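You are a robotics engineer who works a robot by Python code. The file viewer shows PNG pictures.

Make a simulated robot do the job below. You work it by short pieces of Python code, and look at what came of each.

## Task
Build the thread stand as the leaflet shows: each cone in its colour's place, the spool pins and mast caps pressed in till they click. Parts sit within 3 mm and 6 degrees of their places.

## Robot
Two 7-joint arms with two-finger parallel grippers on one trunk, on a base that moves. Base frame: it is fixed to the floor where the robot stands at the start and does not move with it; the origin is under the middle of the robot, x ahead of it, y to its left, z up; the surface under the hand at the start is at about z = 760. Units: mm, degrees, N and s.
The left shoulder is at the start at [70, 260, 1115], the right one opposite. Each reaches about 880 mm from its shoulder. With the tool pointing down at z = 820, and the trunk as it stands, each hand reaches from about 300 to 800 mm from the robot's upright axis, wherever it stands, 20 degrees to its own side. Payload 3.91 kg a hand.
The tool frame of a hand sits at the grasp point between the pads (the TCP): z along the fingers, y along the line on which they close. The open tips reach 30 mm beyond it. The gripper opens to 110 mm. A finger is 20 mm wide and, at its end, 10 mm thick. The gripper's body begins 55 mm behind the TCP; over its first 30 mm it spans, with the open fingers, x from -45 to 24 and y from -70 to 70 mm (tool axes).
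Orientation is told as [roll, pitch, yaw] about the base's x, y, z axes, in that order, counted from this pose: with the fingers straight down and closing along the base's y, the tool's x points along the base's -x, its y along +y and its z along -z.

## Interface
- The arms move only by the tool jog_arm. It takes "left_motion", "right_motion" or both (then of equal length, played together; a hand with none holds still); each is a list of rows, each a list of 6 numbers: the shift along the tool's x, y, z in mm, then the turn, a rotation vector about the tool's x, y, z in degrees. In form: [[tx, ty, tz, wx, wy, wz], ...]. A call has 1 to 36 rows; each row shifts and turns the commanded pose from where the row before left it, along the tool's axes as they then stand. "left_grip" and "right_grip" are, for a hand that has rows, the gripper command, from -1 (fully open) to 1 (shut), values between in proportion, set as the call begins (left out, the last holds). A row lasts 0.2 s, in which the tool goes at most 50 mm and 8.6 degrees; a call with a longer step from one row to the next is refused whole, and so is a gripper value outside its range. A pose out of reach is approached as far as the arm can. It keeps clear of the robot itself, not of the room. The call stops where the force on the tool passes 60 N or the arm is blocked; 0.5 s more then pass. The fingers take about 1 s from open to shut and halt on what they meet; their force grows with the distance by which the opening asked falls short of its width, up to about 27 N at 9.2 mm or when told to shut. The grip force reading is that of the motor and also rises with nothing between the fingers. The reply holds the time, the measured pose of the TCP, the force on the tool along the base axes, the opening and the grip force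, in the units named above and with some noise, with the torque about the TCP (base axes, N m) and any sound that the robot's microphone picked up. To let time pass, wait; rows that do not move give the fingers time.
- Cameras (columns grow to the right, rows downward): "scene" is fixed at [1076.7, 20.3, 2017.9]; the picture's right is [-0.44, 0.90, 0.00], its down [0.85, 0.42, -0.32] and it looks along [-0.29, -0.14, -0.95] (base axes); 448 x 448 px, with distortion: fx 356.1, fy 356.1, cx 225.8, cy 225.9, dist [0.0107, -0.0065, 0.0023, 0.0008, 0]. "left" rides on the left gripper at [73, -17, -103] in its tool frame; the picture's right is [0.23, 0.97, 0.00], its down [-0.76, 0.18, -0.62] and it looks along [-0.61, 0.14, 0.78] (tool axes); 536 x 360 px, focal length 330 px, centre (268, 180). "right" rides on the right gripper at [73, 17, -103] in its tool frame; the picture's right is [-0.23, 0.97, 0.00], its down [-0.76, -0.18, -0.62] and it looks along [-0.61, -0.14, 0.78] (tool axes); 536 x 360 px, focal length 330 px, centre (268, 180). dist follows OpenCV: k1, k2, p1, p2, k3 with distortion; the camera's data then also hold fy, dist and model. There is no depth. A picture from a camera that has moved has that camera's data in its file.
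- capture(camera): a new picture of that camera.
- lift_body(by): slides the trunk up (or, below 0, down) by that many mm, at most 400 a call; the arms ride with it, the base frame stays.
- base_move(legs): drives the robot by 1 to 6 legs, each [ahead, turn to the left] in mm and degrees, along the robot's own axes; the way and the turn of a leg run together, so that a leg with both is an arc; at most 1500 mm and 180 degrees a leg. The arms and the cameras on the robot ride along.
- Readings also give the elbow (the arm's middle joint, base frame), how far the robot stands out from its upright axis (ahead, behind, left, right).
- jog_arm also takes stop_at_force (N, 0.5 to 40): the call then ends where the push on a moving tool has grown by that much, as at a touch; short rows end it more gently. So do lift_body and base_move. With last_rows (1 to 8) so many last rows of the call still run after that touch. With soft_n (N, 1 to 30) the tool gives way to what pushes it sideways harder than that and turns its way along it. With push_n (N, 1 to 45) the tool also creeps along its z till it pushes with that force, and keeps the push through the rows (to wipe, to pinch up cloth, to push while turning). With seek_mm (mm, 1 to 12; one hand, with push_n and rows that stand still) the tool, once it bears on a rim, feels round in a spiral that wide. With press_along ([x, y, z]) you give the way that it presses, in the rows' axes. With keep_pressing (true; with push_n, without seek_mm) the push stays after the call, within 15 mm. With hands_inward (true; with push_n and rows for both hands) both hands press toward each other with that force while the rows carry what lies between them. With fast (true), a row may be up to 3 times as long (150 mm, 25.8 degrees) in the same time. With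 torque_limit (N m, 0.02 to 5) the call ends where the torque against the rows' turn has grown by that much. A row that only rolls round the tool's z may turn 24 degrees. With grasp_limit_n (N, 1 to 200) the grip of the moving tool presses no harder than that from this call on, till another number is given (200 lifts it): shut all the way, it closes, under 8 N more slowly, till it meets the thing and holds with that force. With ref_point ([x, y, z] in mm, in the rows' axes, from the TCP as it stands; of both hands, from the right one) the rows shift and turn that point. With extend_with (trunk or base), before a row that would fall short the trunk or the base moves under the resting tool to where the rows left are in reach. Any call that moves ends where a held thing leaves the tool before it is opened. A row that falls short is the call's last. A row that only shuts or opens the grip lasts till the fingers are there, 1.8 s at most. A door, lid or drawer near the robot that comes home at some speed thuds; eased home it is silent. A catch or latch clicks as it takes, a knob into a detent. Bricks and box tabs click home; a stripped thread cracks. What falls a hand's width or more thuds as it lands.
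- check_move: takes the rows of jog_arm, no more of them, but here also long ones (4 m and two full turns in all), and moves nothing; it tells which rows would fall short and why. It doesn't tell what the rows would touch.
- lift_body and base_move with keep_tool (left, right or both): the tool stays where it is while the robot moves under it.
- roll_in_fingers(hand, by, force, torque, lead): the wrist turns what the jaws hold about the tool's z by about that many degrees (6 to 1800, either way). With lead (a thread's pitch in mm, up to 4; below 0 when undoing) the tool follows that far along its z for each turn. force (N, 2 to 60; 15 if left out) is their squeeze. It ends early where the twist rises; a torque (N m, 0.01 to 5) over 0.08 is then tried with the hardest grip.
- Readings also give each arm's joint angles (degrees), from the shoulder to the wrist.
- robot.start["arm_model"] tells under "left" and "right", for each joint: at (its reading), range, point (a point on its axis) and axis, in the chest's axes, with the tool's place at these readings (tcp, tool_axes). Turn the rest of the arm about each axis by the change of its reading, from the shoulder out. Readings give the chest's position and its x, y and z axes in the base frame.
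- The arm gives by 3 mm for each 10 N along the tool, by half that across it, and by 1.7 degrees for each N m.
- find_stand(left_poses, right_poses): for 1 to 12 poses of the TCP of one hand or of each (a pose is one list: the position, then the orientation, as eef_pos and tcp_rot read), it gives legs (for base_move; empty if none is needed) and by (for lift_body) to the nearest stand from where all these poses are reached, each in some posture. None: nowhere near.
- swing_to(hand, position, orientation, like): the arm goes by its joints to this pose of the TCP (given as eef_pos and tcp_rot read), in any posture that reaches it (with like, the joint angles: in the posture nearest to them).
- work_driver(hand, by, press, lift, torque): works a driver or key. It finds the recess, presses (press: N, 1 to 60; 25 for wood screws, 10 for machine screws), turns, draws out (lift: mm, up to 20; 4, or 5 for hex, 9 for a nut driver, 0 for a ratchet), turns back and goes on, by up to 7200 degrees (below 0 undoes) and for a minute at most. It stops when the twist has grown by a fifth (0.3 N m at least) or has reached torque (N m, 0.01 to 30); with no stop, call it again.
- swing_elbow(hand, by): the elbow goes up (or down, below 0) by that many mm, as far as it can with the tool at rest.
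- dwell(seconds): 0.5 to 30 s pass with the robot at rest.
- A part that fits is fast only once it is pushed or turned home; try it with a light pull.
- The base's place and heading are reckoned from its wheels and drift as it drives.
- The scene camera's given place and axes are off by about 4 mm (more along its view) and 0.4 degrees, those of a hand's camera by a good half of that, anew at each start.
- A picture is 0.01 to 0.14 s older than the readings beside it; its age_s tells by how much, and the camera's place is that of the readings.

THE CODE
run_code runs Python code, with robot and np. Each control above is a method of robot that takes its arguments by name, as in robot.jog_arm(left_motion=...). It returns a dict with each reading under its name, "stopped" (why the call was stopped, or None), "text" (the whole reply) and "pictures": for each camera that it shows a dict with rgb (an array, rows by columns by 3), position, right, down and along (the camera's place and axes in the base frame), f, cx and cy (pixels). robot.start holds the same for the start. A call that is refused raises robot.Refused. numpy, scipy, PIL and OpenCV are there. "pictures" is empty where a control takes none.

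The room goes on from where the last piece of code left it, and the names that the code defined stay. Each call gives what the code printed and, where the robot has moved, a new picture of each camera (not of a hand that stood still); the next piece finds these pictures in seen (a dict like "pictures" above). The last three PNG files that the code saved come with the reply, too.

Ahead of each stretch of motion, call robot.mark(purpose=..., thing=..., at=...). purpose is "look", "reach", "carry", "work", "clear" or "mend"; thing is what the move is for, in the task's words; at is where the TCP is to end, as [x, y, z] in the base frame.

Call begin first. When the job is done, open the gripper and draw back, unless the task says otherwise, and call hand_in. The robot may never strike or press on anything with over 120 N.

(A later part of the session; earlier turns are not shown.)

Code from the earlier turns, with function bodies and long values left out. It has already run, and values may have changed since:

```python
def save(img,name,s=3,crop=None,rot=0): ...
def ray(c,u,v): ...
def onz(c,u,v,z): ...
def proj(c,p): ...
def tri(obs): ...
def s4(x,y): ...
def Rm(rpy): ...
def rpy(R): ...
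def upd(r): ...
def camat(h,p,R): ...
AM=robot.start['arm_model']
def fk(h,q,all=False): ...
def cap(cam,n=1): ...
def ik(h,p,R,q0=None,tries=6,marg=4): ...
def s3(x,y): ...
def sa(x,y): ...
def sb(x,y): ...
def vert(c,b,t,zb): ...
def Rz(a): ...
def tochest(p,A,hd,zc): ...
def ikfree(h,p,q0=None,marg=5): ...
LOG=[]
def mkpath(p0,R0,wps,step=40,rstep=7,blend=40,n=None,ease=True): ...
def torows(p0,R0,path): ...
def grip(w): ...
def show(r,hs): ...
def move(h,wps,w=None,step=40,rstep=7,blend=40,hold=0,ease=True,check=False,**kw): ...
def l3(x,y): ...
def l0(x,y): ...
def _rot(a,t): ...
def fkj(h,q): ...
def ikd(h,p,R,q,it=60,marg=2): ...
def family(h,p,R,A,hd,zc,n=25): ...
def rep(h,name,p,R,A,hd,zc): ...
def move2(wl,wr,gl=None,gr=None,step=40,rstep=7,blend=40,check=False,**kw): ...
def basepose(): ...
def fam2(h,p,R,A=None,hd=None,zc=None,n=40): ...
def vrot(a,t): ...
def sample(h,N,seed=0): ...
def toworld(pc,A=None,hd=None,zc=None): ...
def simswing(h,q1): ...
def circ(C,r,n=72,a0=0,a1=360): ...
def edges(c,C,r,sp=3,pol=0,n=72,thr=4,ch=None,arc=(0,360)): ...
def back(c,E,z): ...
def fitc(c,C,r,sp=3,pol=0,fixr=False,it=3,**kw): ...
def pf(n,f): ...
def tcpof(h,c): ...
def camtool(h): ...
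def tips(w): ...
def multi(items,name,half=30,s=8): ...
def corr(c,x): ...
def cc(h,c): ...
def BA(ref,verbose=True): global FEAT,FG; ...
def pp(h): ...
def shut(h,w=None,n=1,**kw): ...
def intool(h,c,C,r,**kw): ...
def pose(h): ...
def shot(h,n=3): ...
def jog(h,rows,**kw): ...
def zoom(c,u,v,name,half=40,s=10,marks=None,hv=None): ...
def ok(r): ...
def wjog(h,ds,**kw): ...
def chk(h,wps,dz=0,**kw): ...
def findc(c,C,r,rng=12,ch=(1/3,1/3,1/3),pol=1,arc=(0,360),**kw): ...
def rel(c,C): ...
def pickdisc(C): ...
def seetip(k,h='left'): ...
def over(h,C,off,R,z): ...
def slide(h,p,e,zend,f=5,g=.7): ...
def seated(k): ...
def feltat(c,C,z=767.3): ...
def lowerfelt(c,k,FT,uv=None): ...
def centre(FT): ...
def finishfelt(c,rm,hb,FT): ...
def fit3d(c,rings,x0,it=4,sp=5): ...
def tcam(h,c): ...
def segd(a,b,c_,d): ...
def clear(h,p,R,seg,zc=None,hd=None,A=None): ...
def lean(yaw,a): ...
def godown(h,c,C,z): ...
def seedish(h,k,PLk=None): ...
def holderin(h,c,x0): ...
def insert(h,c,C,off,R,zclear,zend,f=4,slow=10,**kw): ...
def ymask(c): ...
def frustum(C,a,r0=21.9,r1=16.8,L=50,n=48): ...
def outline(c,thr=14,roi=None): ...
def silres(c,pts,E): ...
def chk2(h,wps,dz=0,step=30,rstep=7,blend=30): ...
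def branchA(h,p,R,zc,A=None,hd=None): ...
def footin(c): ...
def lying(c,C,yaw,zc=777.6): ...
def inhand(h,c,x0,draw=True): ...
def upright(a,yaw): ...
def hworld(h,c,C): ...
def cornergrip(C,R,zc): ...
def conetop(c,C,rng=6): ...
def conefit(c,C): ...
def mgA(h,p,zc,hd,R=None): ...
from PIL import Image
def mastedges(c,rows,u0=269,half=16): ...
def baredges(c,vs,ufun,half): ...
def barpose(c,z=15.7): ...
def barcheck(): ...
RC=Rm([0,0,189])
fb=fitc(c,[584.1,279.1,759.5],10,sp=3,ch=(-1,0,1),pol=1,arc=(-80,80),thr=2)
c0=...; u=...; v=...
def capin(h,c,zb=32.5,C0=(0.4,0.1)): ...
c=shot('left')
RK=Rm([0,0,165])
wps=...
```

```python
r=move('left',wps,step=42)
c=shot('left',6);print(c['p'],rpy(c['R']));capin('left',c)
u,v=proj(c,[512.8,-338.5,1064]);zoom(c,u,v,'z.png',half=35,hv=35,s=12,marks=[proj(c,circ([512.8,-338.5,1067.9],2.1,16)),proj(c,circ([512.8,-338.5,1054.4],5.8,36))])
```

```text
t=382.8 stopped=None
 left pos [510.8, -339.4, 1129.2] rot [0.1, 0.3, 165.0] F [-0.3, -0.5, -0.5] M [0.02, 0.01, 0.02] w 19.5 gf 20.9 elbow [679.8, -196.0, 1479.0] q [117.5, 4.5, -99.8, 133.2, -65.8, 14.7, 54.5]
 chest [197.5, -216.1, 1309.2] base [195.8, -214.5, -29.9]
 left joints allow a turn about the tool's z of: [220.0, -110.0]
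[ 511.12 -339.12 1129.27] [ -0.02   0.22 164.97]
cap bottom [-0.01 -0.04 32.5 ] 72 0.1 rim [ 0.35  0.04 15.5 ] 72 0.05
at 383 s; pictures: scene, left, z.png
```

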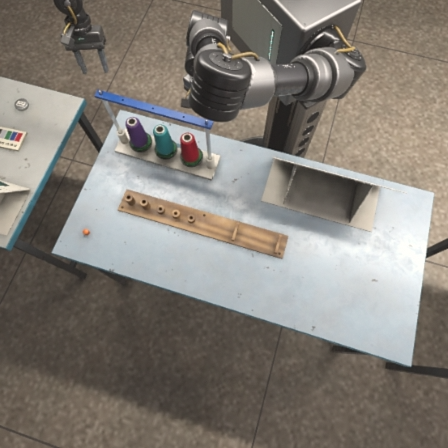

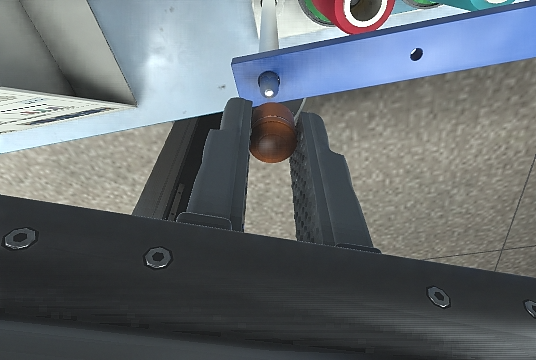

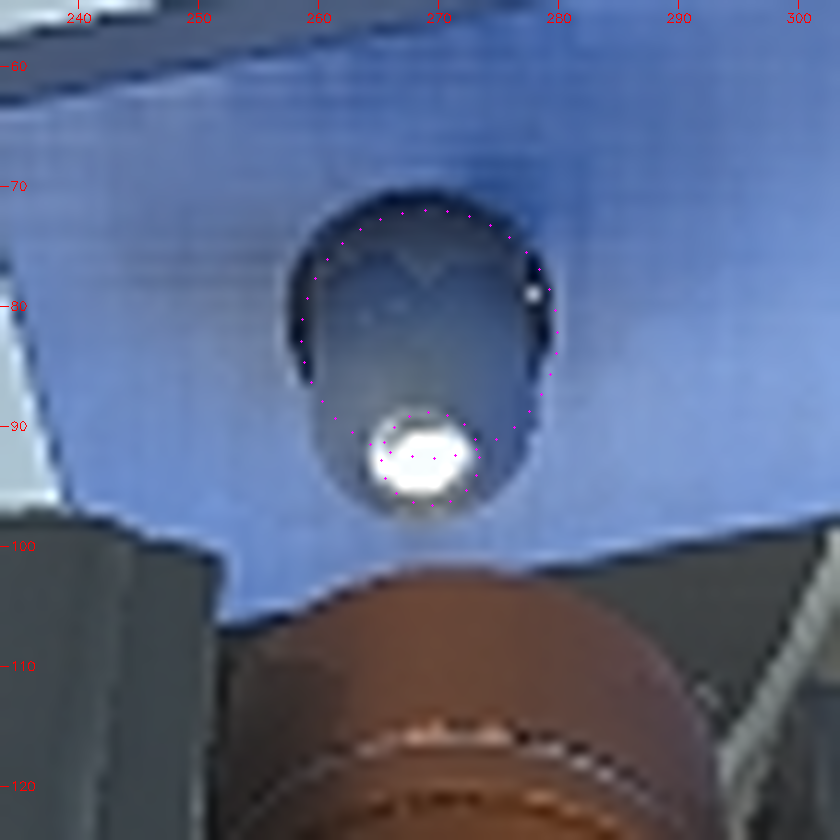

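```python
T=onz(c,268.4,92.1,1067.9);print(T,rel(c,T));CK1=c
r=insert('left',c,T,[0,0,32.5],c['R'],1108,1083,f=4,slow=14)
c=shot('left',6);print(c['p'],rpy(c['R']));capin('left',c)
zoom(c,272,125,'z.png',half=55,hv=55,s=8)
```

```text
[ 513.15 -338.04 1067.9 ] [ 1.44 -1.54 61.38]
t=385.8 stopped=stopped in row 12 (left hand): the force on the tool changed by as much as was asked; the commanded pose now lies on the row's line, as far along as the tool got
 left pos [513.6, -339.3, 1089.6] rot [0.1, 0.2, 165.0] F [-0.1, -0.5, -0.1] M [-0.05, 0.08, -0.01] w 19.5 gf 21.1 elbow [693.0, -209.4, 1444.7] q [111.9, 3.4, -103.7, 133.0, -66.3, 7.8, 53.6]
 chest [196.3, -216.5, 1310.0] base [195.8, -214.5, -29.9]
 left joints allow a turn about the tool's z of: [220.0, -110.0]
 heard: snap
 stopped in row 12 (left hand): the force on the tool changed by as much as was asked; the commanded pose now lies on the row's line, as far along as the tool got
[ 513.9  -339.09 1089.27] [  0.08   0.15 165.  ]
cap bottom [ 0.03  0.02 32.5 ] 72 0.04 rim [ 0.34  0.07 15.5 ] 72 0.05
at 386 s; pictures: scene, left, z.png
```

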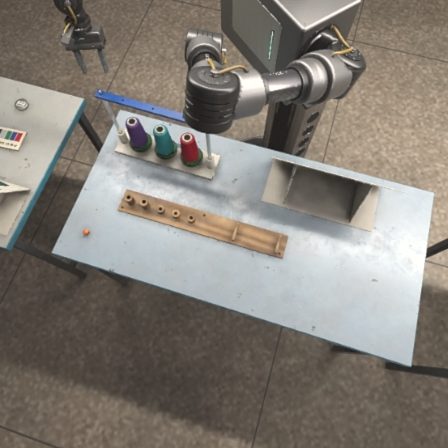

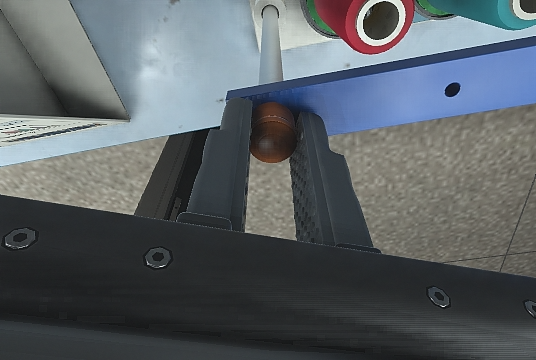

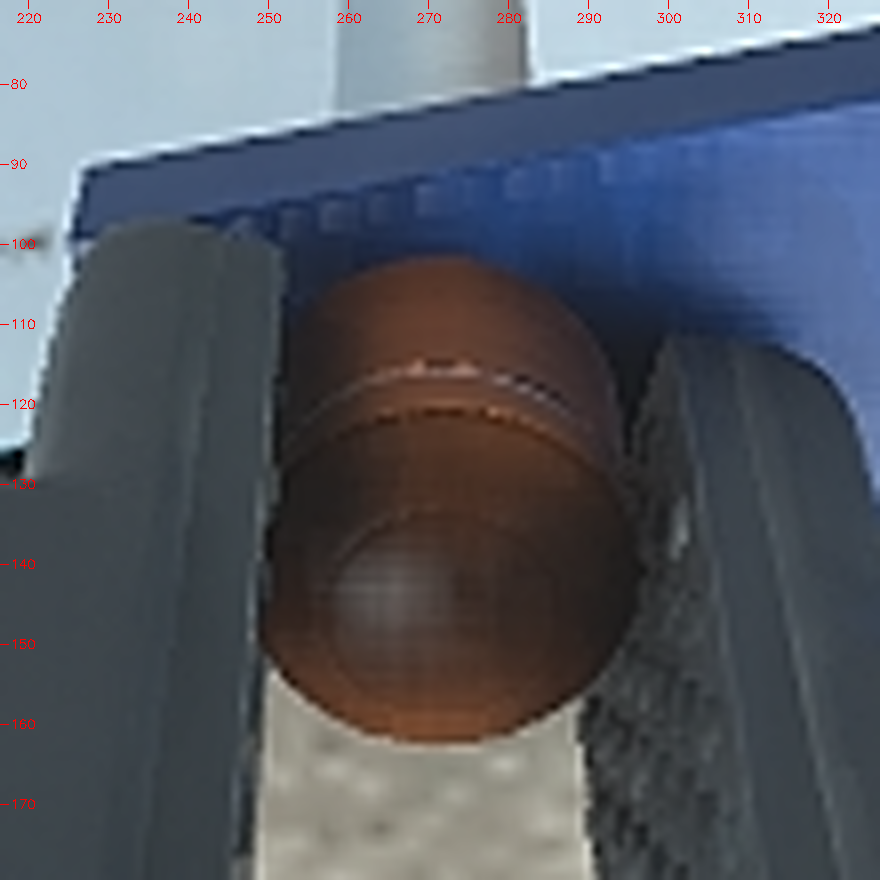

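```python
robot.mark(purpose='work',thing='mast cap',at=[513.5,-338.8,1087.5])
cA=c
r=jog('left',[[0,0,2],[0,0,2],[0,0,2],[0,0,0],[0,0,0]])
c=shot('left',6);print(c['p'],rpy(c['R']));capin('left',c);cB=c
def barhole(c,uv,z=None):
    ct=tcam('left',c);f=fitc(ct,onz(ct,*uv,34),3,sp=3,thr=3,ch=(0,0,1));return f['uv']
print(barhole(cA,(452,89)),barhole(cB,(452,89)))
zoom(c,272,125,'z.png',half=55,hv=55,s=8)
```

```text
t=386.8 stopped=None
 left pos [513.1, -339.7, 1089.3] rot [0.2, 0.4, 165.0] F [-0.6, -0.6, 17.7] M [-0.02, 0.01, 0.01] w 19.5 gf 20.2 elbow [693.0, -209.4, 1444.7] q [111.8, 3.3, -103.7, 132.9, -66.4, 7.6, 53.5]
 chest [196.4, -215.7, 1309.3] base [195.8, -214.5, -29.9]
 left joints allow a turn about the tool's z of: [220.0, -110.0]
[ 513.42 -339.1  1089.49] [  0.15   0.3  165.  ]
cap bottom [-0.09  0.11 32.5 ] 72 0.04 rim [ 0.25  0.09 15.5 ] 72 0.04
[451.97  89.4 ] [451.86  89.31]
at 387 s; pictures: scene, z.png
```

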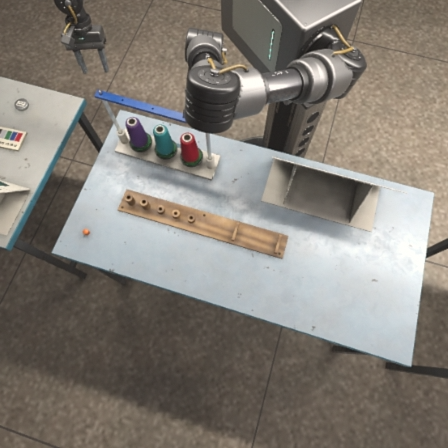

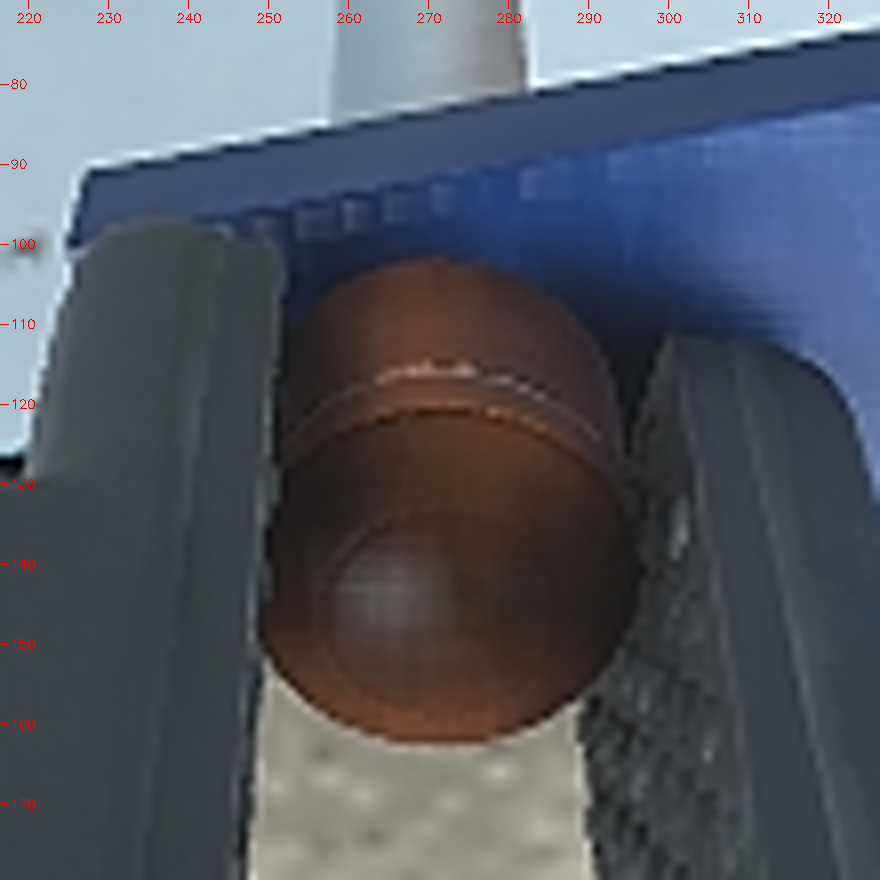

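```python
ct=tcam('left',cB)
for z in (32.5,33.5,34.5,35.5,36.5):
    P=onz(ct,451.9,89.35,z);print(z,P,np.linalg.norm(P[:2]))
r=jog('left',[[0,0,-3],[0,0,-3],[0,0,-2.5],[0,0,0],[0,0,0]])
c=shot('left',6);print(c['p'],rpy(c['R']));capin('left',c);cC=c
print(barhole(cC,(452,89)))
def edgev(c,u,v0,v1):
    g=c['rgb'].astype(float).mean(2)[v0:v1,u-3:u+4].mean(1);d=np.gradient(g);i=np.argmin(d);a,b_,c_=d[i-1:i+2];return v0+i+.5*(a-c_)/(a-2*b_+c_)
print([edgev(x,240,78,94) for x in (cA,cB,cC)])
im=np.concatenate([x['rgb'][0:170,215:345] for x in (cB,cC)],1);Image.fromarray(im).resize((1040,680),Image.BICUBIC).save('z.png')
```

```text
32.5 [31.96 69.82 32.5 ] 76.79115618627347
33.5 [31.68 70.49 33.5 ] 77.27658603636617
34.5 [31.39 71.15 34.5 ] 77.7656841393736
35.5 [31.11 71.81 35.5 ] 78.25838171794378
36.5 [30.82 72.47 36.5 ] 78.75461121595124
t=387.9 stopped=None
 left pos [514.8, -338.5, 1092.7] rot [0.1, 0.2, 165.0] F [-0.4, 0.4, -2.7] M [-0.09, 0.03, 0.05] w 19.5 gf 20.4 elbow [691.0, -210.0, 1444.7] q [112.2, 3.6, -103.3, 132.9, -66.5, 8.4, 53.5]
 chest [197.7, -215.7, 1309.0] base [195.8, -214.5, -29.9]
 left joints allow a turn about the tool's z of: [220.0, -110.0]
[ 514.83 -338.7  1092.47] [  0.1    0.14 164.99]
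cap bottom [-0.1   0.11 32.5 ] 72 0.03 rim [ 0.22  0.03 15.5 ] 72 0.04
[451.49  89.24]
[np.float64(88.07103750342185), np.float64(88.63249444855663), np.float64(88.69350563286945)]
at 388 s; pictures: scene, left, z.png
```

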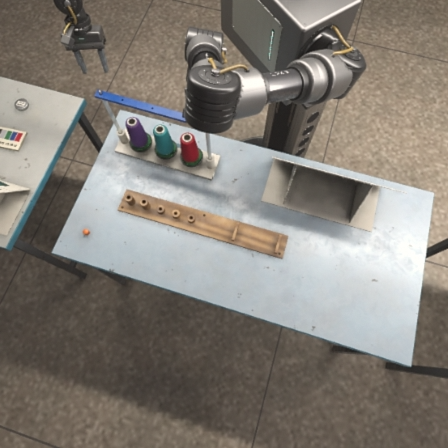

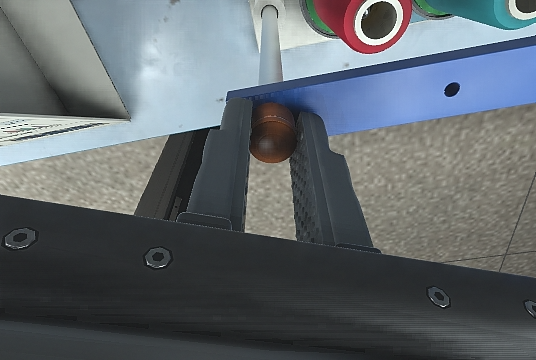

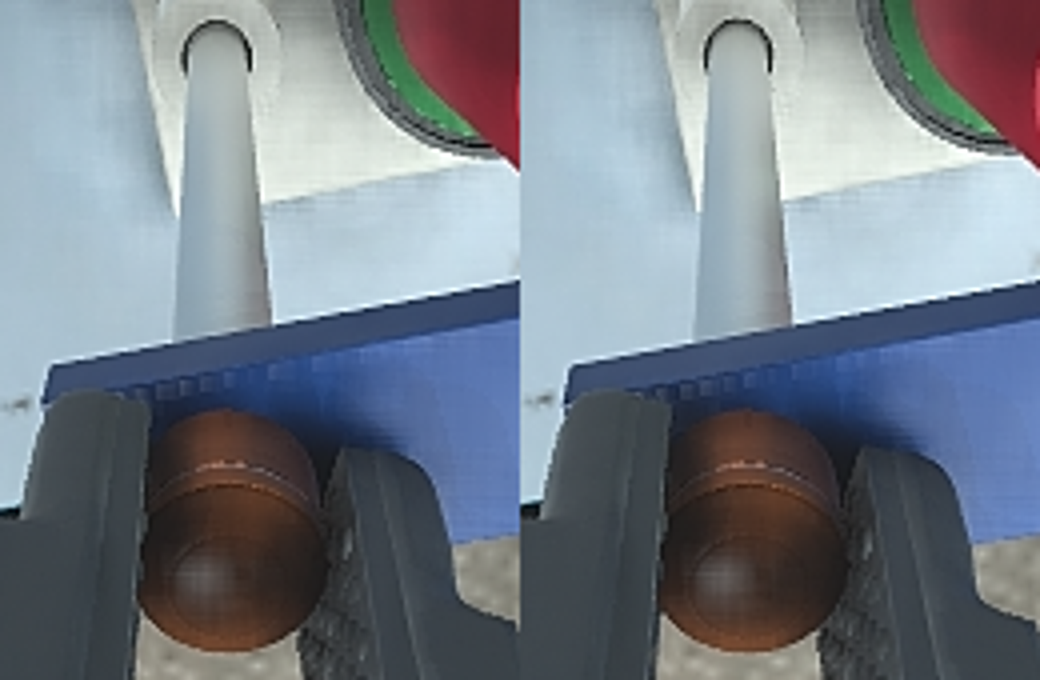

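```python
R=c['R']
r=jog('left',[R.T@np.array([-0.9,0,-2.5]),[0,0,2],[0,0,0],[0,0,0]])
robot.mark(purpose='clear',thing='mast cap',at=[513.5,-338.6,1135])
r=jog('left',[[0,0,-1],[0,0,0],[0,0,0],[0,0,-8],[0,0,-20],[0,0,-18]],left_grip=grip(50))
c=shot('left',6);print(c['p'],rpy(c['R']));CK2=c
u,v=proj(c,[513,-338.5,1066]);zoom(c,u,v,'z.png',half=40,hv=40,s=10,marks=[proj(c,circ([513,-338.5,1056.5],10,36)),proj(c,circ([513,-338.5,1073.5],10,36))])
C1=np.array([956.5,-624.]);TRm=np.array([567.5,-698.3])
for hd in (0,10,15,20,25,30):
    for zc in (1309,1270):
        out=[]
        for a in (0,12):
            for yaw in (170,):
                R=lean(yaw,a)
                out.append([mgA('right',[C1[0],C1[1],792],zc,hd,R),mgA('right',[C1[0],C1[1],870],zc,hd,R),mgA('right',[800,-660,1110],zc,hd,R),mgA('right',[TRm[0],TRm[1],1131],zc,hd,R),mgA('right',[TRm[0],TRm[1],1085],zc,hd,R)])
        print(hd,zc,out)
```

```text
t=388.8 stopped=None
 left pos [512.2, -338.2, 1088.2] rot [0.2, 0.4, 165.0] F [0.8, -0.9, 1.0] M [-0.07, -0.02, 0.02] w 19.5 gf 20.7 elbow [691.2, -208.4, 1444.4] q [111.8, 3.3, -103.5, 133.3, -66.5, 7.5, 54.0]
 chest [197.7, -215.8, 1309.0] base [195.8, -214.5, -29.9]
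 left joints allow a turn about the tool's z of: [220.0, -110.0]
t=391.6 stopped=None
 left pos [513.3, -338.2, 1134.8] rot [-0.3, -0.1, 165.1] F [-0.6, -0.4, 0.2] M [0.0, 0.01, 0.02] w 50.2 gf 0.1 elbow [685.5, -189.1, 1479.9] q [117.2, 5.3, -98.7, 132.9, -67.0, 15.9, 53.7]
 chest [197.9, -215.8, 1309.0] base [195.8, -214.5, -29.9]
 left joints allow a turn about the tool's z of: [220.0, -110.0]
[ 513.99 -338.   1134.37] [ -0.29  -0.05 165.03]
0 1309 [[-99, -99, 6, 2, 3], [-99, -99, 13, 2, 3]]
0 1270 [[-99, -99, 2, 0, 2], [-99, -99, 10, 0, 2]]
10 1309 [[-99, -99, 9, -99, -99], [-99, 5, 13, -99, -99]]
10 1270 [[-99, -99, 6, -99, -99], [-99, 19, 8, -99, -99]]
15 1309 [[-99, -99, 5, -99, -99], [-99, 23, 8, -99, -99]]
15 1270 [[-99, -99, 2, -99, -99], [11, 29, 4, -99, -99]]
20 1309 [[-99, -99, 1, -99, -99], [11, 34, 1, -99, -99]]
20 1270 [[-99, 0, -99, -99, -99], [27, 31, -99, -99, -99]]
25 1309 [[-99, 8, -99, -99, -99], [26, 33, -99, -99, -99]]
25 1270 [[-99, 16, -99, -99, -99], [32, 32, -99, -99, -99]]
30 1309 [[-99, 21, -99, -99, 12], [28, 31, -99, -99, 7]]
30 1270 [[12, 23, -99, -99, -99], [29, 32, -99, -99, -99]]
at 392 s; pictures: scene, left, z.png
```

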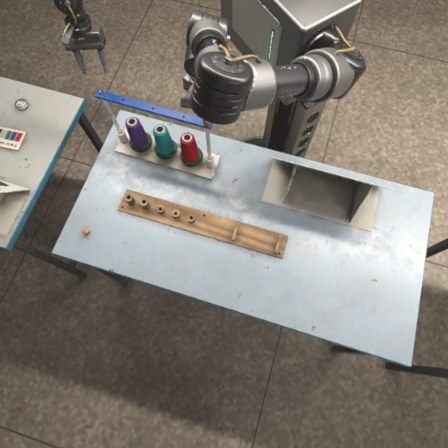

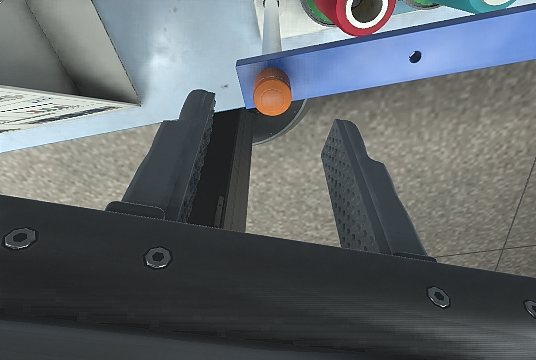

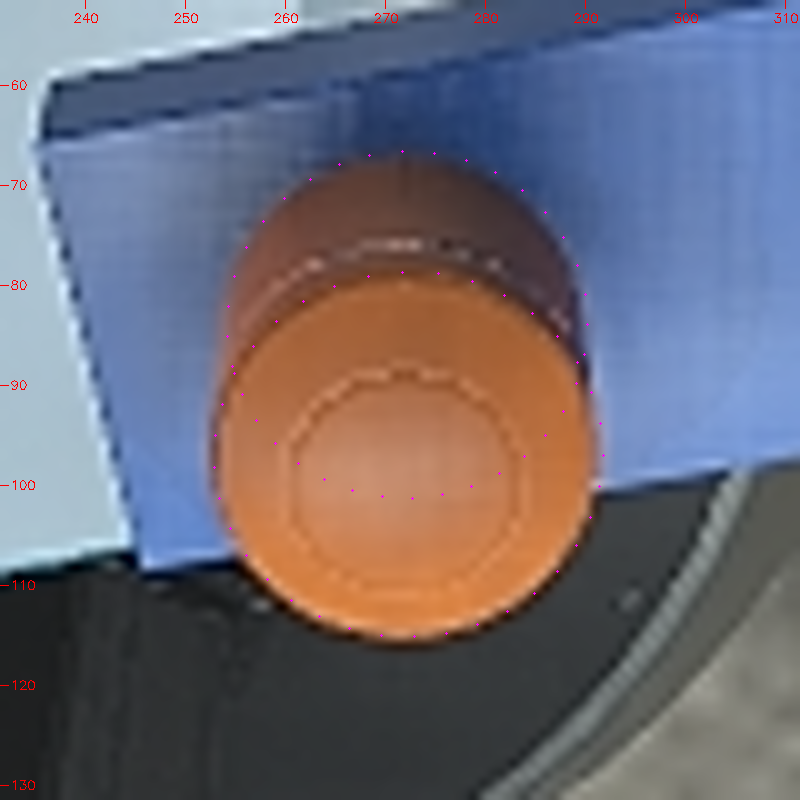

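```python
print([l for l in robot.start['text'].split('\n') if 'trunk' in l or 'stands' in l]);print([l for l in LOG[-1]['text'].split('\n') if 'trunk' in l or 'stands' in l])
for hd in (20,25,30,35):
    for zc in (1270,1309,1360,1420):
        out=[]
        for a,yaw in ((0,170),(10,165)):
            R=lean(yaw,a)
            out.append([mgA('right',[C1[0],C1[1],792],zc,hd,R) if zc<1340 else None,mgA('right',[800,-660,1110],zc,hd,R),mgA('right',[TRm[0],TRm[1],1131],zc,hd,R),mgA('right',[TRm[0],TRm[1],1085],zc,hd,R)])
        print(hd,zc,out)
```

```text
['trunk travel left (down, up): [-625.0, 315.0]', 'stands out: [507.0, 284.0, 338.0, 597.0]']
['trunk travel left (down, up): [-819.0, 121.0]', 'stands out: [598.0, 284.0, 340.0, 577.0]']
20 1270 [[-99, -99, -99, -99], [22, -99, -99, -99]]
20 1309 [[-99, 1, -99, -99], [3, 2, -99, -99]]
20 1360 [[None, 4, -99, 5], [None, 6, -99, 9]]
20 1420 [[None, 12, 7, 17], [None, 15, 10, 13]]
25 1270 [[-99, -99, -99, -99], [32, -99, -99, -99]]
25 1309 [[-99, -99, -99, -99], [22, -99, -99, -99]]
25 1360 [[None, -99, -99, 14], [None, -99, -99, 9]]
25 1420 [[None, 7, 15, 18], [None, 11, 10, 14]]
30 1270 [[12, -99, -99, -99], [30, -99, -99, -99]]
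30 1309 [[-99, -99, -99, 12], [28, -99, -99, 8]]
30 1360 [[None, -99, 12, 15], [None, 0, 8, 10]]
30 1420 [[None, 3, 16, 19], [None, 10, 11, 14]]
35 1270 [[20, -99, -99, -99], [24, -99, -99, -99]]
35 1309 [[11, -99, -99, 6], [22, -99, -99, 0]]
35 1360 [[None, -99, 6, 9], [None, 3, 1, 6]]
35 1420 [[None, 8, 10, 12], [None, 17, 7, 13]]
at 392 s; pictures: none, as the robot has not moved
```

```python
for yaw in (120,140,160,180,200):
    R=lean(yaw,10);print(yaw,[mgA('right',[TRm[0],TRm[1],z],1425,24,R) for z in (1131,1085)],mgA('right',[C1[0],C1[1],792],1309,24,R))
robot.mark(purpose='reach',thing='mast cap',at=[953,-623,793])
r=upd(robot.base_move(legs=[[0,54]]));show(r,['left','right'])
RL=lean(162,10)
wps=[([880,-400,1030],lean(220,13)),([940,-580,910],lean(172,10)),([952,-623,870],RL)]
print(chk2('right',wps,step=38),chk('right',wps+[([952,-623,790],RL)]))
```

```text
120 [8, 12] -99
140 [9, 13] 11
160 [10, 14] 17
180 [12, 15] 19
200 [14, 18] 15
t=394.5 stopped=None
 left pos [485.7, -38.9, 1135.9] rot [-0.2, 0.0, -142.1] F [0.1, 0.4, 0.4] M [0.03, 0.01, -0.03] w 50.2 gf 0.1 elbow [468.6, 186.2, 1477.9] q [117.3, 5.3, -98.6, 133.0, -67.0, 16.0, 53.8]
 right pos [799.7, -262.2, 1136.3] rot [0.0, 15.0, -96.7] F [-0.2, -0.1, 0.9] M [0.03, -0.01, 0.03] w 55.6 gf 0.1 elbow [699.3, -543.8, 1448.0] q [121.4, 42.4, -123.7, 107.9, -56.5, 17.1, -84.0]
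 chest [197.8, -217.2, 1308.4] base [197.4, -215.2, 23.0]
16 every row is in reach
15 every row is in reach
True True
at 395 s; pictures: scene, right, left
```

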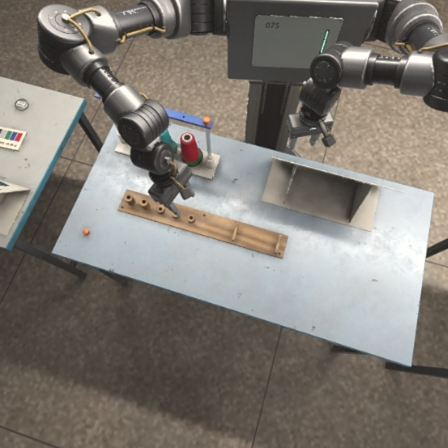

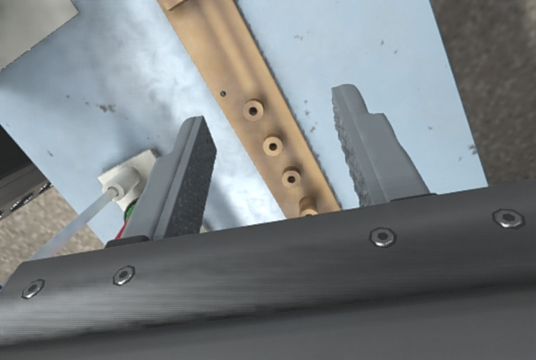

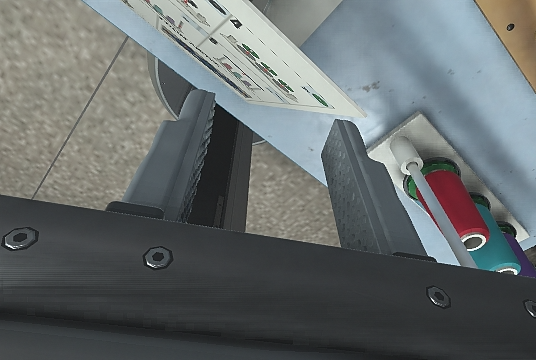

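```python
RL=lean(176,10)
BAR=(np.array([512.8,-338.5,1076]),np.array([567.5,-698.3,1076]))
clear('right',[952,-623,792],RL,BAR)
wps=[([880,-400,1030],lean(225,13)),([940,-580,910],lean(186,10)),([952,-623.5,868],RL)]
if chk2('right',wps,step=38):
    r=move('right',wps,step=38,w=48)
    c=shot('right',6);print(c['p'],rpy(c['R']))
    u,v=proj(c,[956,-624,770]);zoom(c,u,v,'z.png',half=40,s=10,marks=[proj(c,circ([956.5,-624,759.5],10,36))])
```

```text
[ 952 -623  792] [  0.  10. 176.] err 0
    [  69.   44. -142.   32.  -21.   30.  -39.] elbow [ 697. -557. 1182.] upper 155 fore 183 j5 326 j6 372
    [  63.   43. -122.   23.  -35.   28.  -58.] elbow [ 693. -546. 1162.] upper 141 fore 170 j5 337 j6 372
    [  58.   35. -121.    4.  -39.   38.  -64.] elbow [ 687. -504. 1125.] upper 118 fore 155 j5 340 j6 372
15 every row is in reach
t=397.9 stopped=None
 right pos [953.4, -624.7, 867.8] rot [0.0, 10.1, 176.0] F [-0.3, 0.2, -0.2] M [0.01, 0.0, -0.02] w 47.4 gf 0.1 elbow [693.0, -600.5, 1242.2] q [77.4, 53.3, -120.8, 44.3, -44.4, 17.2, -59.7]
 chest [198.4, -216.6, 1310.9] base [197.4, -215.2, 22.9]
 right joints allow a turn about the tool's z of: [360.0, -130.0]
[ 952.98 -624.57  867.74] [ -0.03  10.14 176.  ]
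at 398 s; pictures: scene, right, z.png
```

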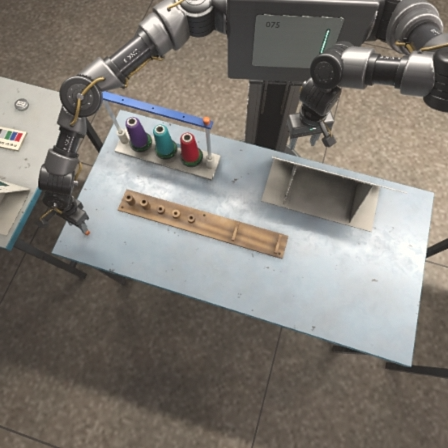

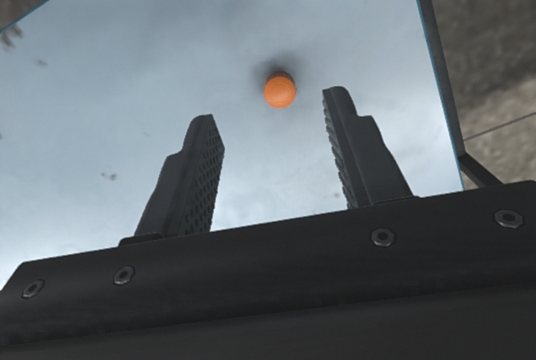

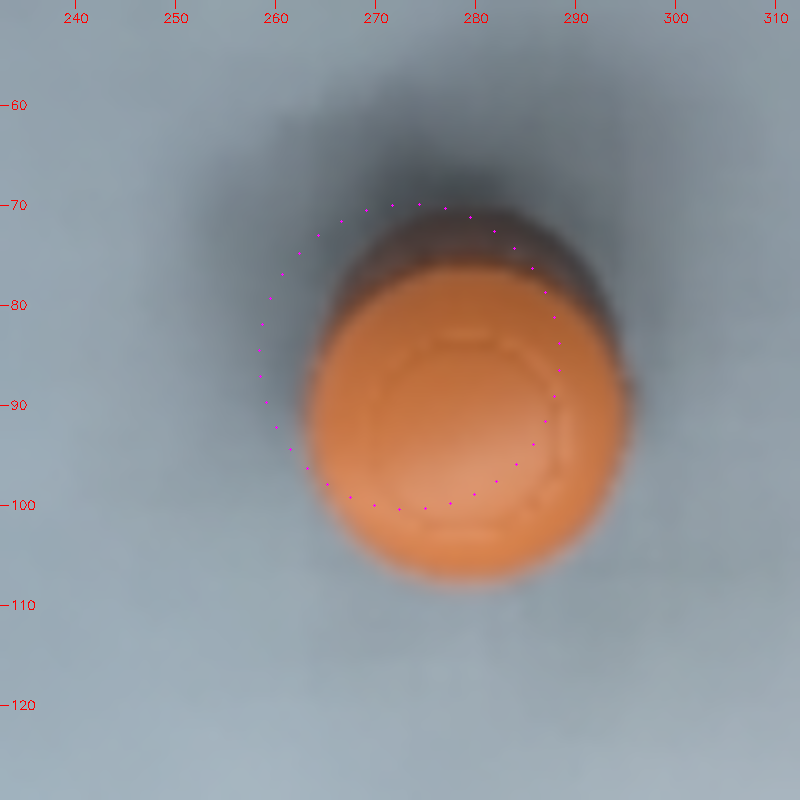

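```python
f=fitc(c,onz(c,279.4,91.8,776.5),10,sp=2,ch=(1,0,-1),pol=-1,thr=3);print(f['C'],f['r'],f['n'],f['mad'],onz(c,279.4,91.8,776.5))
CC=f['C'].copy() if np.linalg.norm(f['C']-onz(c,279.4,91.8,776.5))<1 else onz(c,279.4,91.8,776.5)
R=c['R'];tgt=np.r_[CC[:2]-(R@np.array([0,0,22.]))[:2],794.0];d=tgt-c['p'];print(tgt,d)
r=jog('right',[R.T@np.array([d[0]*a,d[1]*a,d[2]*b]) for a,b in ((.45,.2),(.45,.35),(.1,.3),(0,.15))],right_grip=grip(40))
c=shot('right',6);print(c['p'],rpy(c['R']))
f=fitc(c,CC,10,sp=6,ch=(1,0,-1),pol=-1,thr=2);print(f['C'],f['r'],f['n'],f['mad'],rel(c,f['C']-[0,0,6]))
u,v=proj(c,CC);zoom(c,u,v,'z.png',half=70,hv=55,s=6,marks=[proj(c,circ(f['C'],10,36)),proj(c,circ(f['C']-[0,0,17],10,36))])
```

```text
[ 955.22 -627.8   776.5 ] 9.87119099226317 72 0.047309476096244474 [ 955.32 -627.98  776.5 ]
[ 951.35 -627.54  794.  ] [ -1.63  -2.97 -73.74]
t=399.6 stopped=None
 right pos [949.3, -627.6, 794.5] rot [0.0, 10.1, 176.0] F [0.6, -0.1, 0.2] M [-0.02, 0.01, -0.01] w 39.6 gf 0.2 elbow [692.2, -560.8, 1173.3] q [65.0, 44.6, -124.7, 27.2, -33.3, 27.2, -55.3]
 chest [197.2, -217.1, 1309.8] base [197.4, -215.2, 22.9]
 right joints allow a turn about the tool's z of: [240.0, -130.0]
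[ 948.79 -627.14  795.21] [ -0.    10.11 176.03]
[ 954.68 -626.76  776.5 ] 9.847721514202757 72 0.05371859248098598 [ 1.43 -0.78 25.36]
at 400 s; pictures: scene, right, z.png
```

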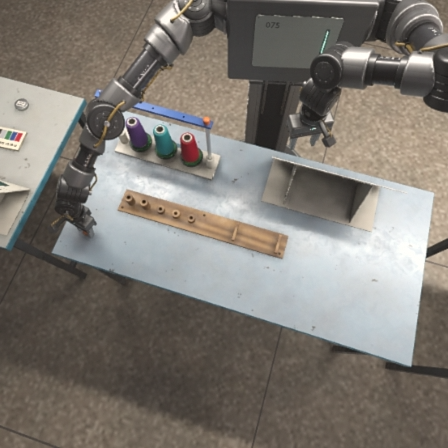

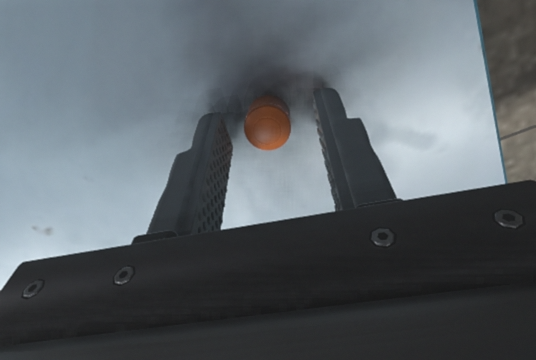

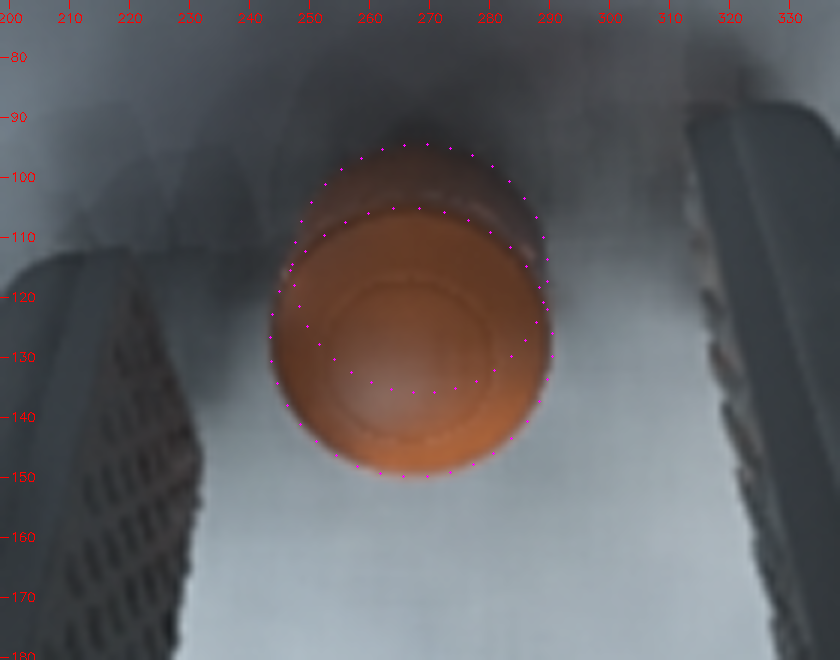

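```python
r=jog('right',[[1.0,-0.7,2.0],[0,0,0]]+[[0,0,0]]*4,right_grip=1.0,grasp_limit_n=22)
c0=shot('right',6);print(c0['p'],rpy(c0['R']))
f=fitc(c0,f['C'],10,sp=4,ch=(1,0,-1),pol=-1,thr=2,fixr=True);print(f['C'],f['n'],f['mad'],rel(c0,f['C']))
RIM=rel(c0,f['C']);AX=c0['R'].T@np.array([0,0,-1.]);print(RIM,AX,RIM+17*AX)
u,v=proj(c0,f['C']);zoom(c0,u,v,'z.png',half=55,hv=55,s=8,marks=[proj(c0,circ(f['C'],10,36)),proj(c0,circ(f['C']-[0,0,17],10,36))])
```

```text
t=400.9 stopped=None
 right pos [950.8, -627.8, 793.6] rot [0.0, 9.9, 176.2] F [0.1, 0.4, 0.4] M [0.01, 0.0, 0.0] w 18.9 gf 19.9 elbow [692.8, -551.3, 1167.8] q [64.2, 43.3, -125.6, 24.5, -32.7, 29.2, -54.8]
 chest [197.0, -217.0, 1309.8] base [197.4, -215.2, 22.9]
 right joints allow a turn about the tool's z of: [240.0, -130.0]
[ 950.1  -627.35  793.86] [ -0.02   9.92 176.15]
[ 954.65 -627.57  776.5 ] 61 0.102463637624151 [ 1.49 -0.08 17.89]
[ 1.49 -0.08 17.89] [-0.17  0.    0.99] [-1.44 -0.07 34.63]
at 401 s; pictures: scene, right, z.png
```

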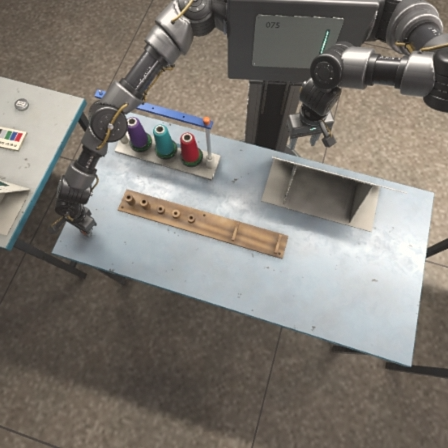

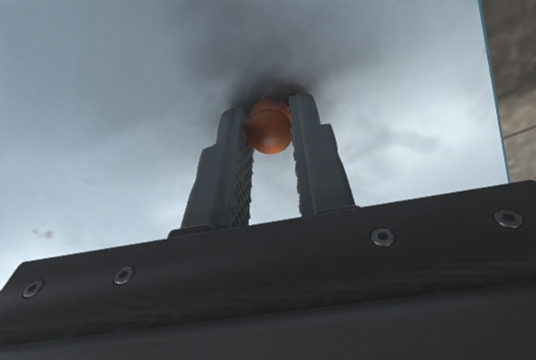

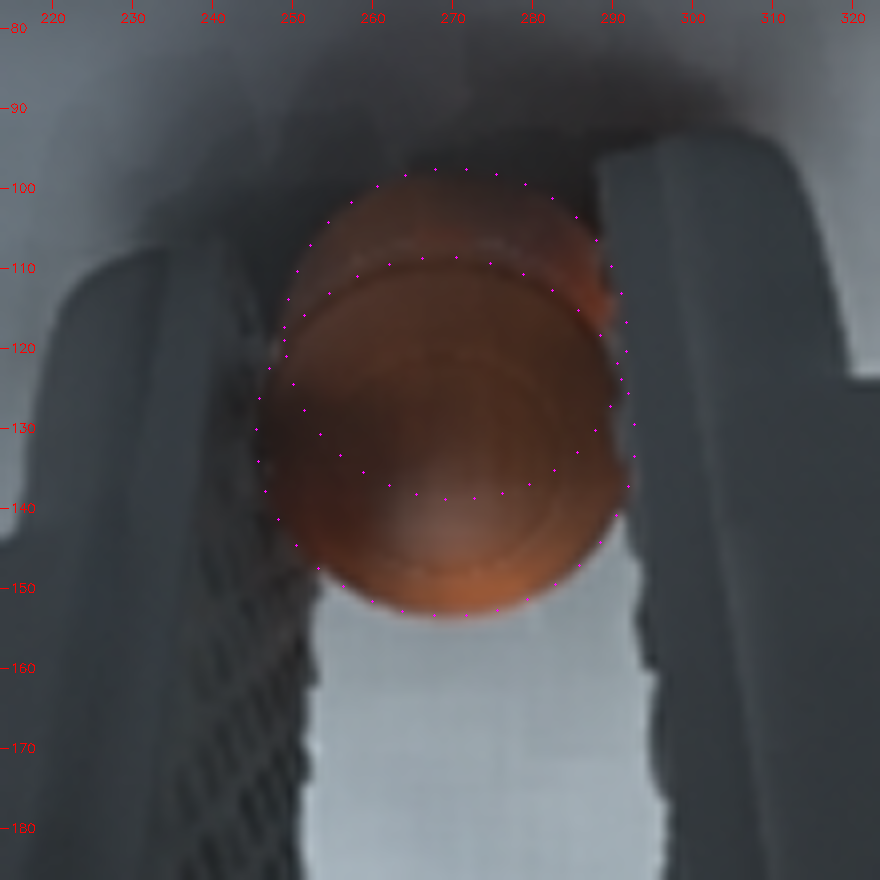

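```python
robot.mark(purpose='carry',thing='mast cap',at=[563.5,-698.5,1091])
def capR(c):
    # cap frame: z up along the cap's axis as gripped
    ct=tcam('right',c);Rl=c0['R']      # tool -> levelled frame
    d=dict(ct)
    for k in ('position','right','down','along'): d[k]=Rl@ct[k]
    top=fitc(d,Rl@RIM,10,sp=3,ch=(1,0,-1),pol=-1,thr=2,fixr=True,arc=(120,240))
    bot=fitc(d,Rl@(RIM+17*AX),10,sp=3,ch=(1,0,-1),pol=-1,thr=1.5,fixr=True,arc=(-55,55))
    print('rim',top['C'],top['n'],round(top['mad'],2),'bottom',bot['C'],bot['n'],round(bot['mad'],2));return Rl.T@top['C'],Rl.T@bot['C']
capR(c0)
r=wjog('right',[[0,0,4],[-1,0,8],[-2,0,8],[0,0,0]])
c=shot('right',6);print(c['p'],rpy(c['R']));capR(c)
zoom(c,270,125,'z.png',half=55,hv=55,s=8)
```

```text
rim [  4.53  -0.22 -17.36] 72 0.05 bottom [  4.29  -0.04 -34.36] 72 0.06
t=402.0 stopped=None
 right pos [947.7, -625.6, 814.1] rot [0.0, 9.9, 176.2] F [-0.9, 0.1, -0.7] M [0.04, -0.02, -0.01] w 18.9 gf 20.3 elbow [694.4, -574.8, 1193.5] q [69.1, 48.1, -123.4, 34.8, -36.4, 22.8, -56.6]
 chest [197.2, -217.1, 1309.8] base [197.4, -215.2, 22.9]
 right joints allow a turn about the tool's z of: [260.0, -130.0]
[ 947.58 -625.61  814.31] [ -0.01   9.88 176.16]
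rim [  4.57  -0.18 -17.36] 72 0.05 bottom [  4.15  -0.18 -34.36] 72 0.03
at 402 s; pictures: scene, right, z.png
```

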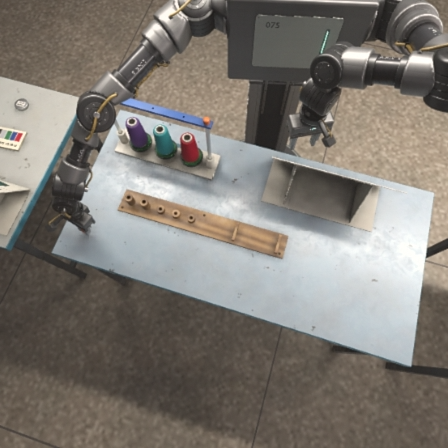

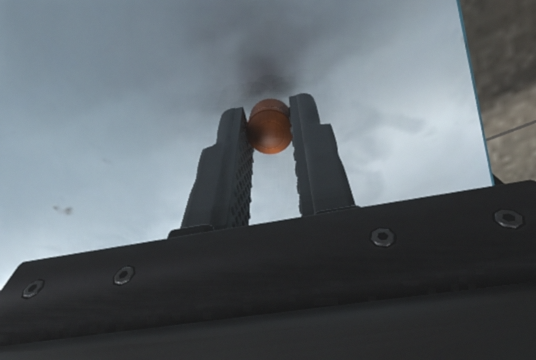

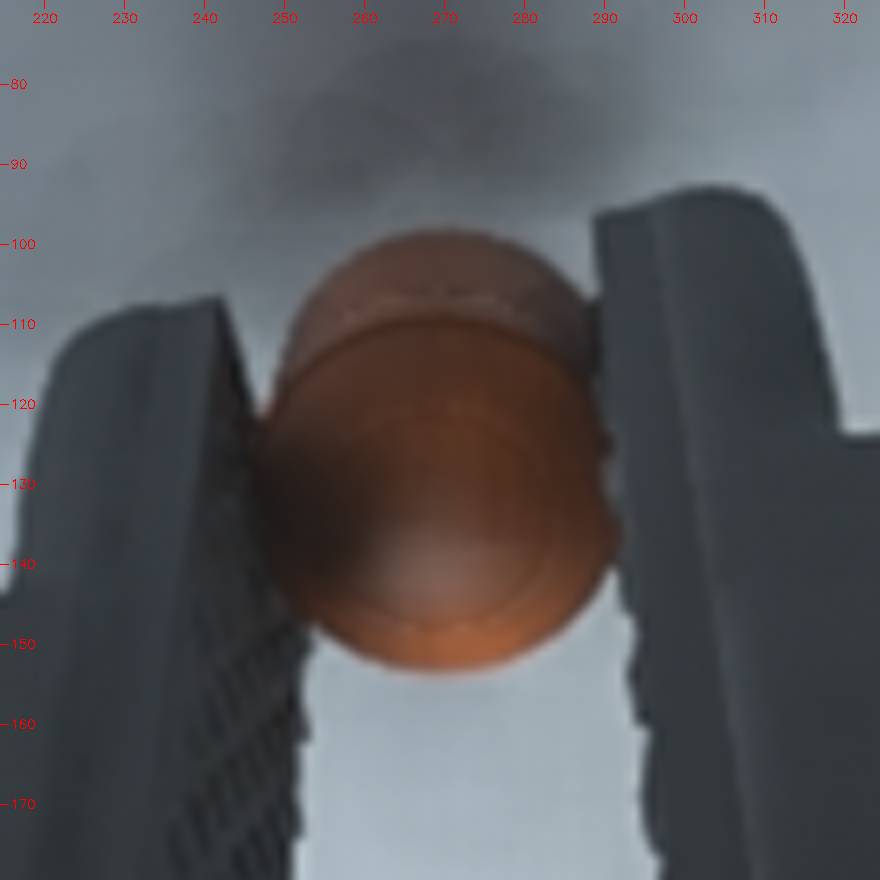

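```python
r=upd(robot.lift_body(by=112));show(r,['right'])
RQ=lean(190,9.9);offb=RIM+17*AX;print(RQ@offb)
Tq=np.r_[TRm-(RQ@offb)[:2],1149]
wps=[([860,-650,1030],lean(180,9.9)),([700,-690,1150],RQ),(Tq,RQ)]
print(chk2('right',wps,step=38),chk('right',wps+[(Tq-[0,0,70],RQ)]))
clear('right',Tq-[0,0,60],RQ,BAR)
```

```text
t=403.9 stopped=None
 right pos [948.1, -626.9, 923.8] rot [0.0, 9.9, 176.2] F [-0.2, 1.3, 0.4] M [-0.02, 0.01, 0.04] w 18.9 gf 19.8 elbow [691.8, -576.7, 1309.0] q [69.0, 48.2, -122.9, 34.7, -36.7, 22.6, -57.0]
 chest [197.7, -217.0, 1419.9] base [197.4, -215.2, 22.9]
[  4.46   0.86 -34.37]
14 every row is in reach
12 every row is in reach
True True
Traceback (most recent call last):
  File "code72", line 14, in clear
    A0,h0,z0=basepose();f,e=family(h,p,R,A or A0,h0 if hd is None else hd,zc or z0,40);print(np.round(p),rpy(R).round(),'err %.0f'%e);last=[]
                            ~~~~~~^^^^^^^^^^^^^^^^^^^^^^^^^^^^^^^^^^^^^^^^^^^^^^^^^^^^
  File "code9", line 36, in family
    e,q,pts=ikd(h,pc,Rc,rs.uniform(rg[:,0],rg[:,1]));eb=min(eb,e)
            ~~~^^^^^^^^^^^^^^^^^^^^^^^^^^^^^^^^^^^^^
  File "code9", line 23, in ikd
    a,B,pts,ax=fkj(h,q);e=np.r_[p-a,200*Rot.from_matrix(R@B.T).as_rotvec()]
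               ~~~^^^^^
  File "code9", line 18, in fkj
    p=PT[h][i];pts.append(R@p+t);ax.append(R@AX[h][i]);Ri=_rot(AX[h][i],dq[i]);t=t+R@(p-Ri@p);R=R@Ri
                                             ~~^^^
IndexError: only integers, slices (`:`), ellipsis (`...`), numpy.newaxis (`None`) and integer or boolean arrays are valid indices
at 404 s; pictures: scene, right, left
```

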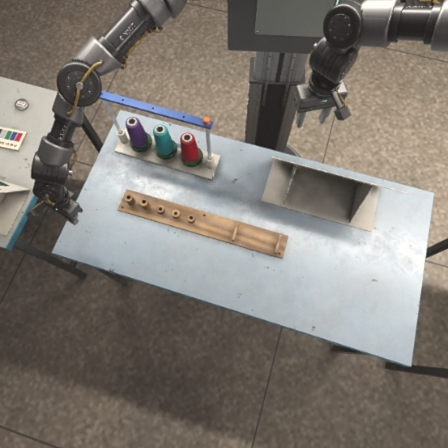

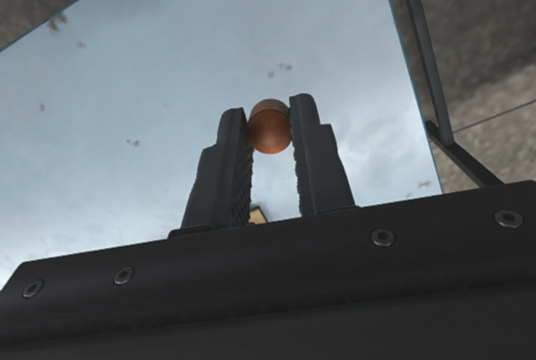

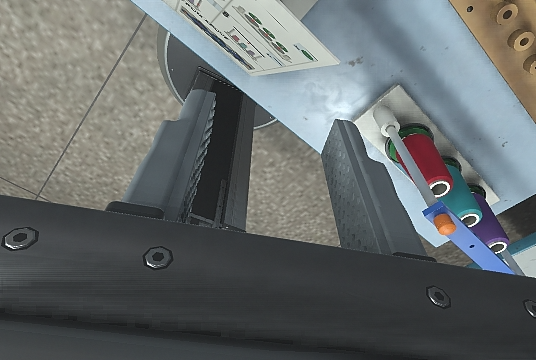

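```python
CAX=AX.copy();AX={h:np.array(AM[h]['axis'],float) for h in ('left','right')}
def capR(c):
    ct=tcam('right',c);Rl=RL0
    d=dict(ct)
    for k in ('position','right','down','along'): d[k]=Rl@ct[k]
    top=fitc(d,Rl@RIM,10,sp=3,ch=(1,0,-1),pol=-1,thr=2,fixr=True,arc=(120,240))
    bot=fitc(d,Rl@(RIM+17*CAX),10,sp=3,ch=(1,0,-1),pol=-1,thr=1.5,fixr=True,arc=(-55,55))
    print('rim',top['C'],top['n'],round(top['mad'],2),'bottom',bot['C'],bot['n'],round(bot['mad'],2));return Rl.T@top['C'],Rl.T@bot['C']
RL0=c0['R'].copy()
r=move('right',wps,step=38)
c=shot('right',6);print(c['p'],rpy(c['R']));rim,bot=capR(c)
u,v=proj(c,[567.5,-698.3,1064]);zoom(c,u,v,'z.png',half=35,hv=35,s=12,marks=[proj(c,circ([567.5,-698.3,1067.9],2.1,16)),proj(c,circ([567.5,-698.3,1055],5.8,36))])
```

```text
t=407.2 stopped=None
 right pos [562.8, -698.0, 1151.2] rot [0.1, 10.0, -170.2] F [0.0, -0.4, -0.1] M [0.01, 0.03, 0.0] w 18.9 gf 19.9 elbow [308.3, -802.7, 1470.2] q [76.0, 126.1, -88.7, 134.4, -67.8, -4.8, -69.2]
 chest [197.2, -216.4, 1418.6] base [197.4, -215.2, 22.9]
 right joints allow a turn about the tool's z of: [240.0, -100.0]
[ 562.86 -697.69 1152.08] [   0.07    9.99 -170.2 ]
rim [  4.72  -0.52 -17.36] 25 0.1 bottom [  4.12  -0.07 -34.36] 72 0.04
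at 407 s; pictures: scene, right, z.png
```

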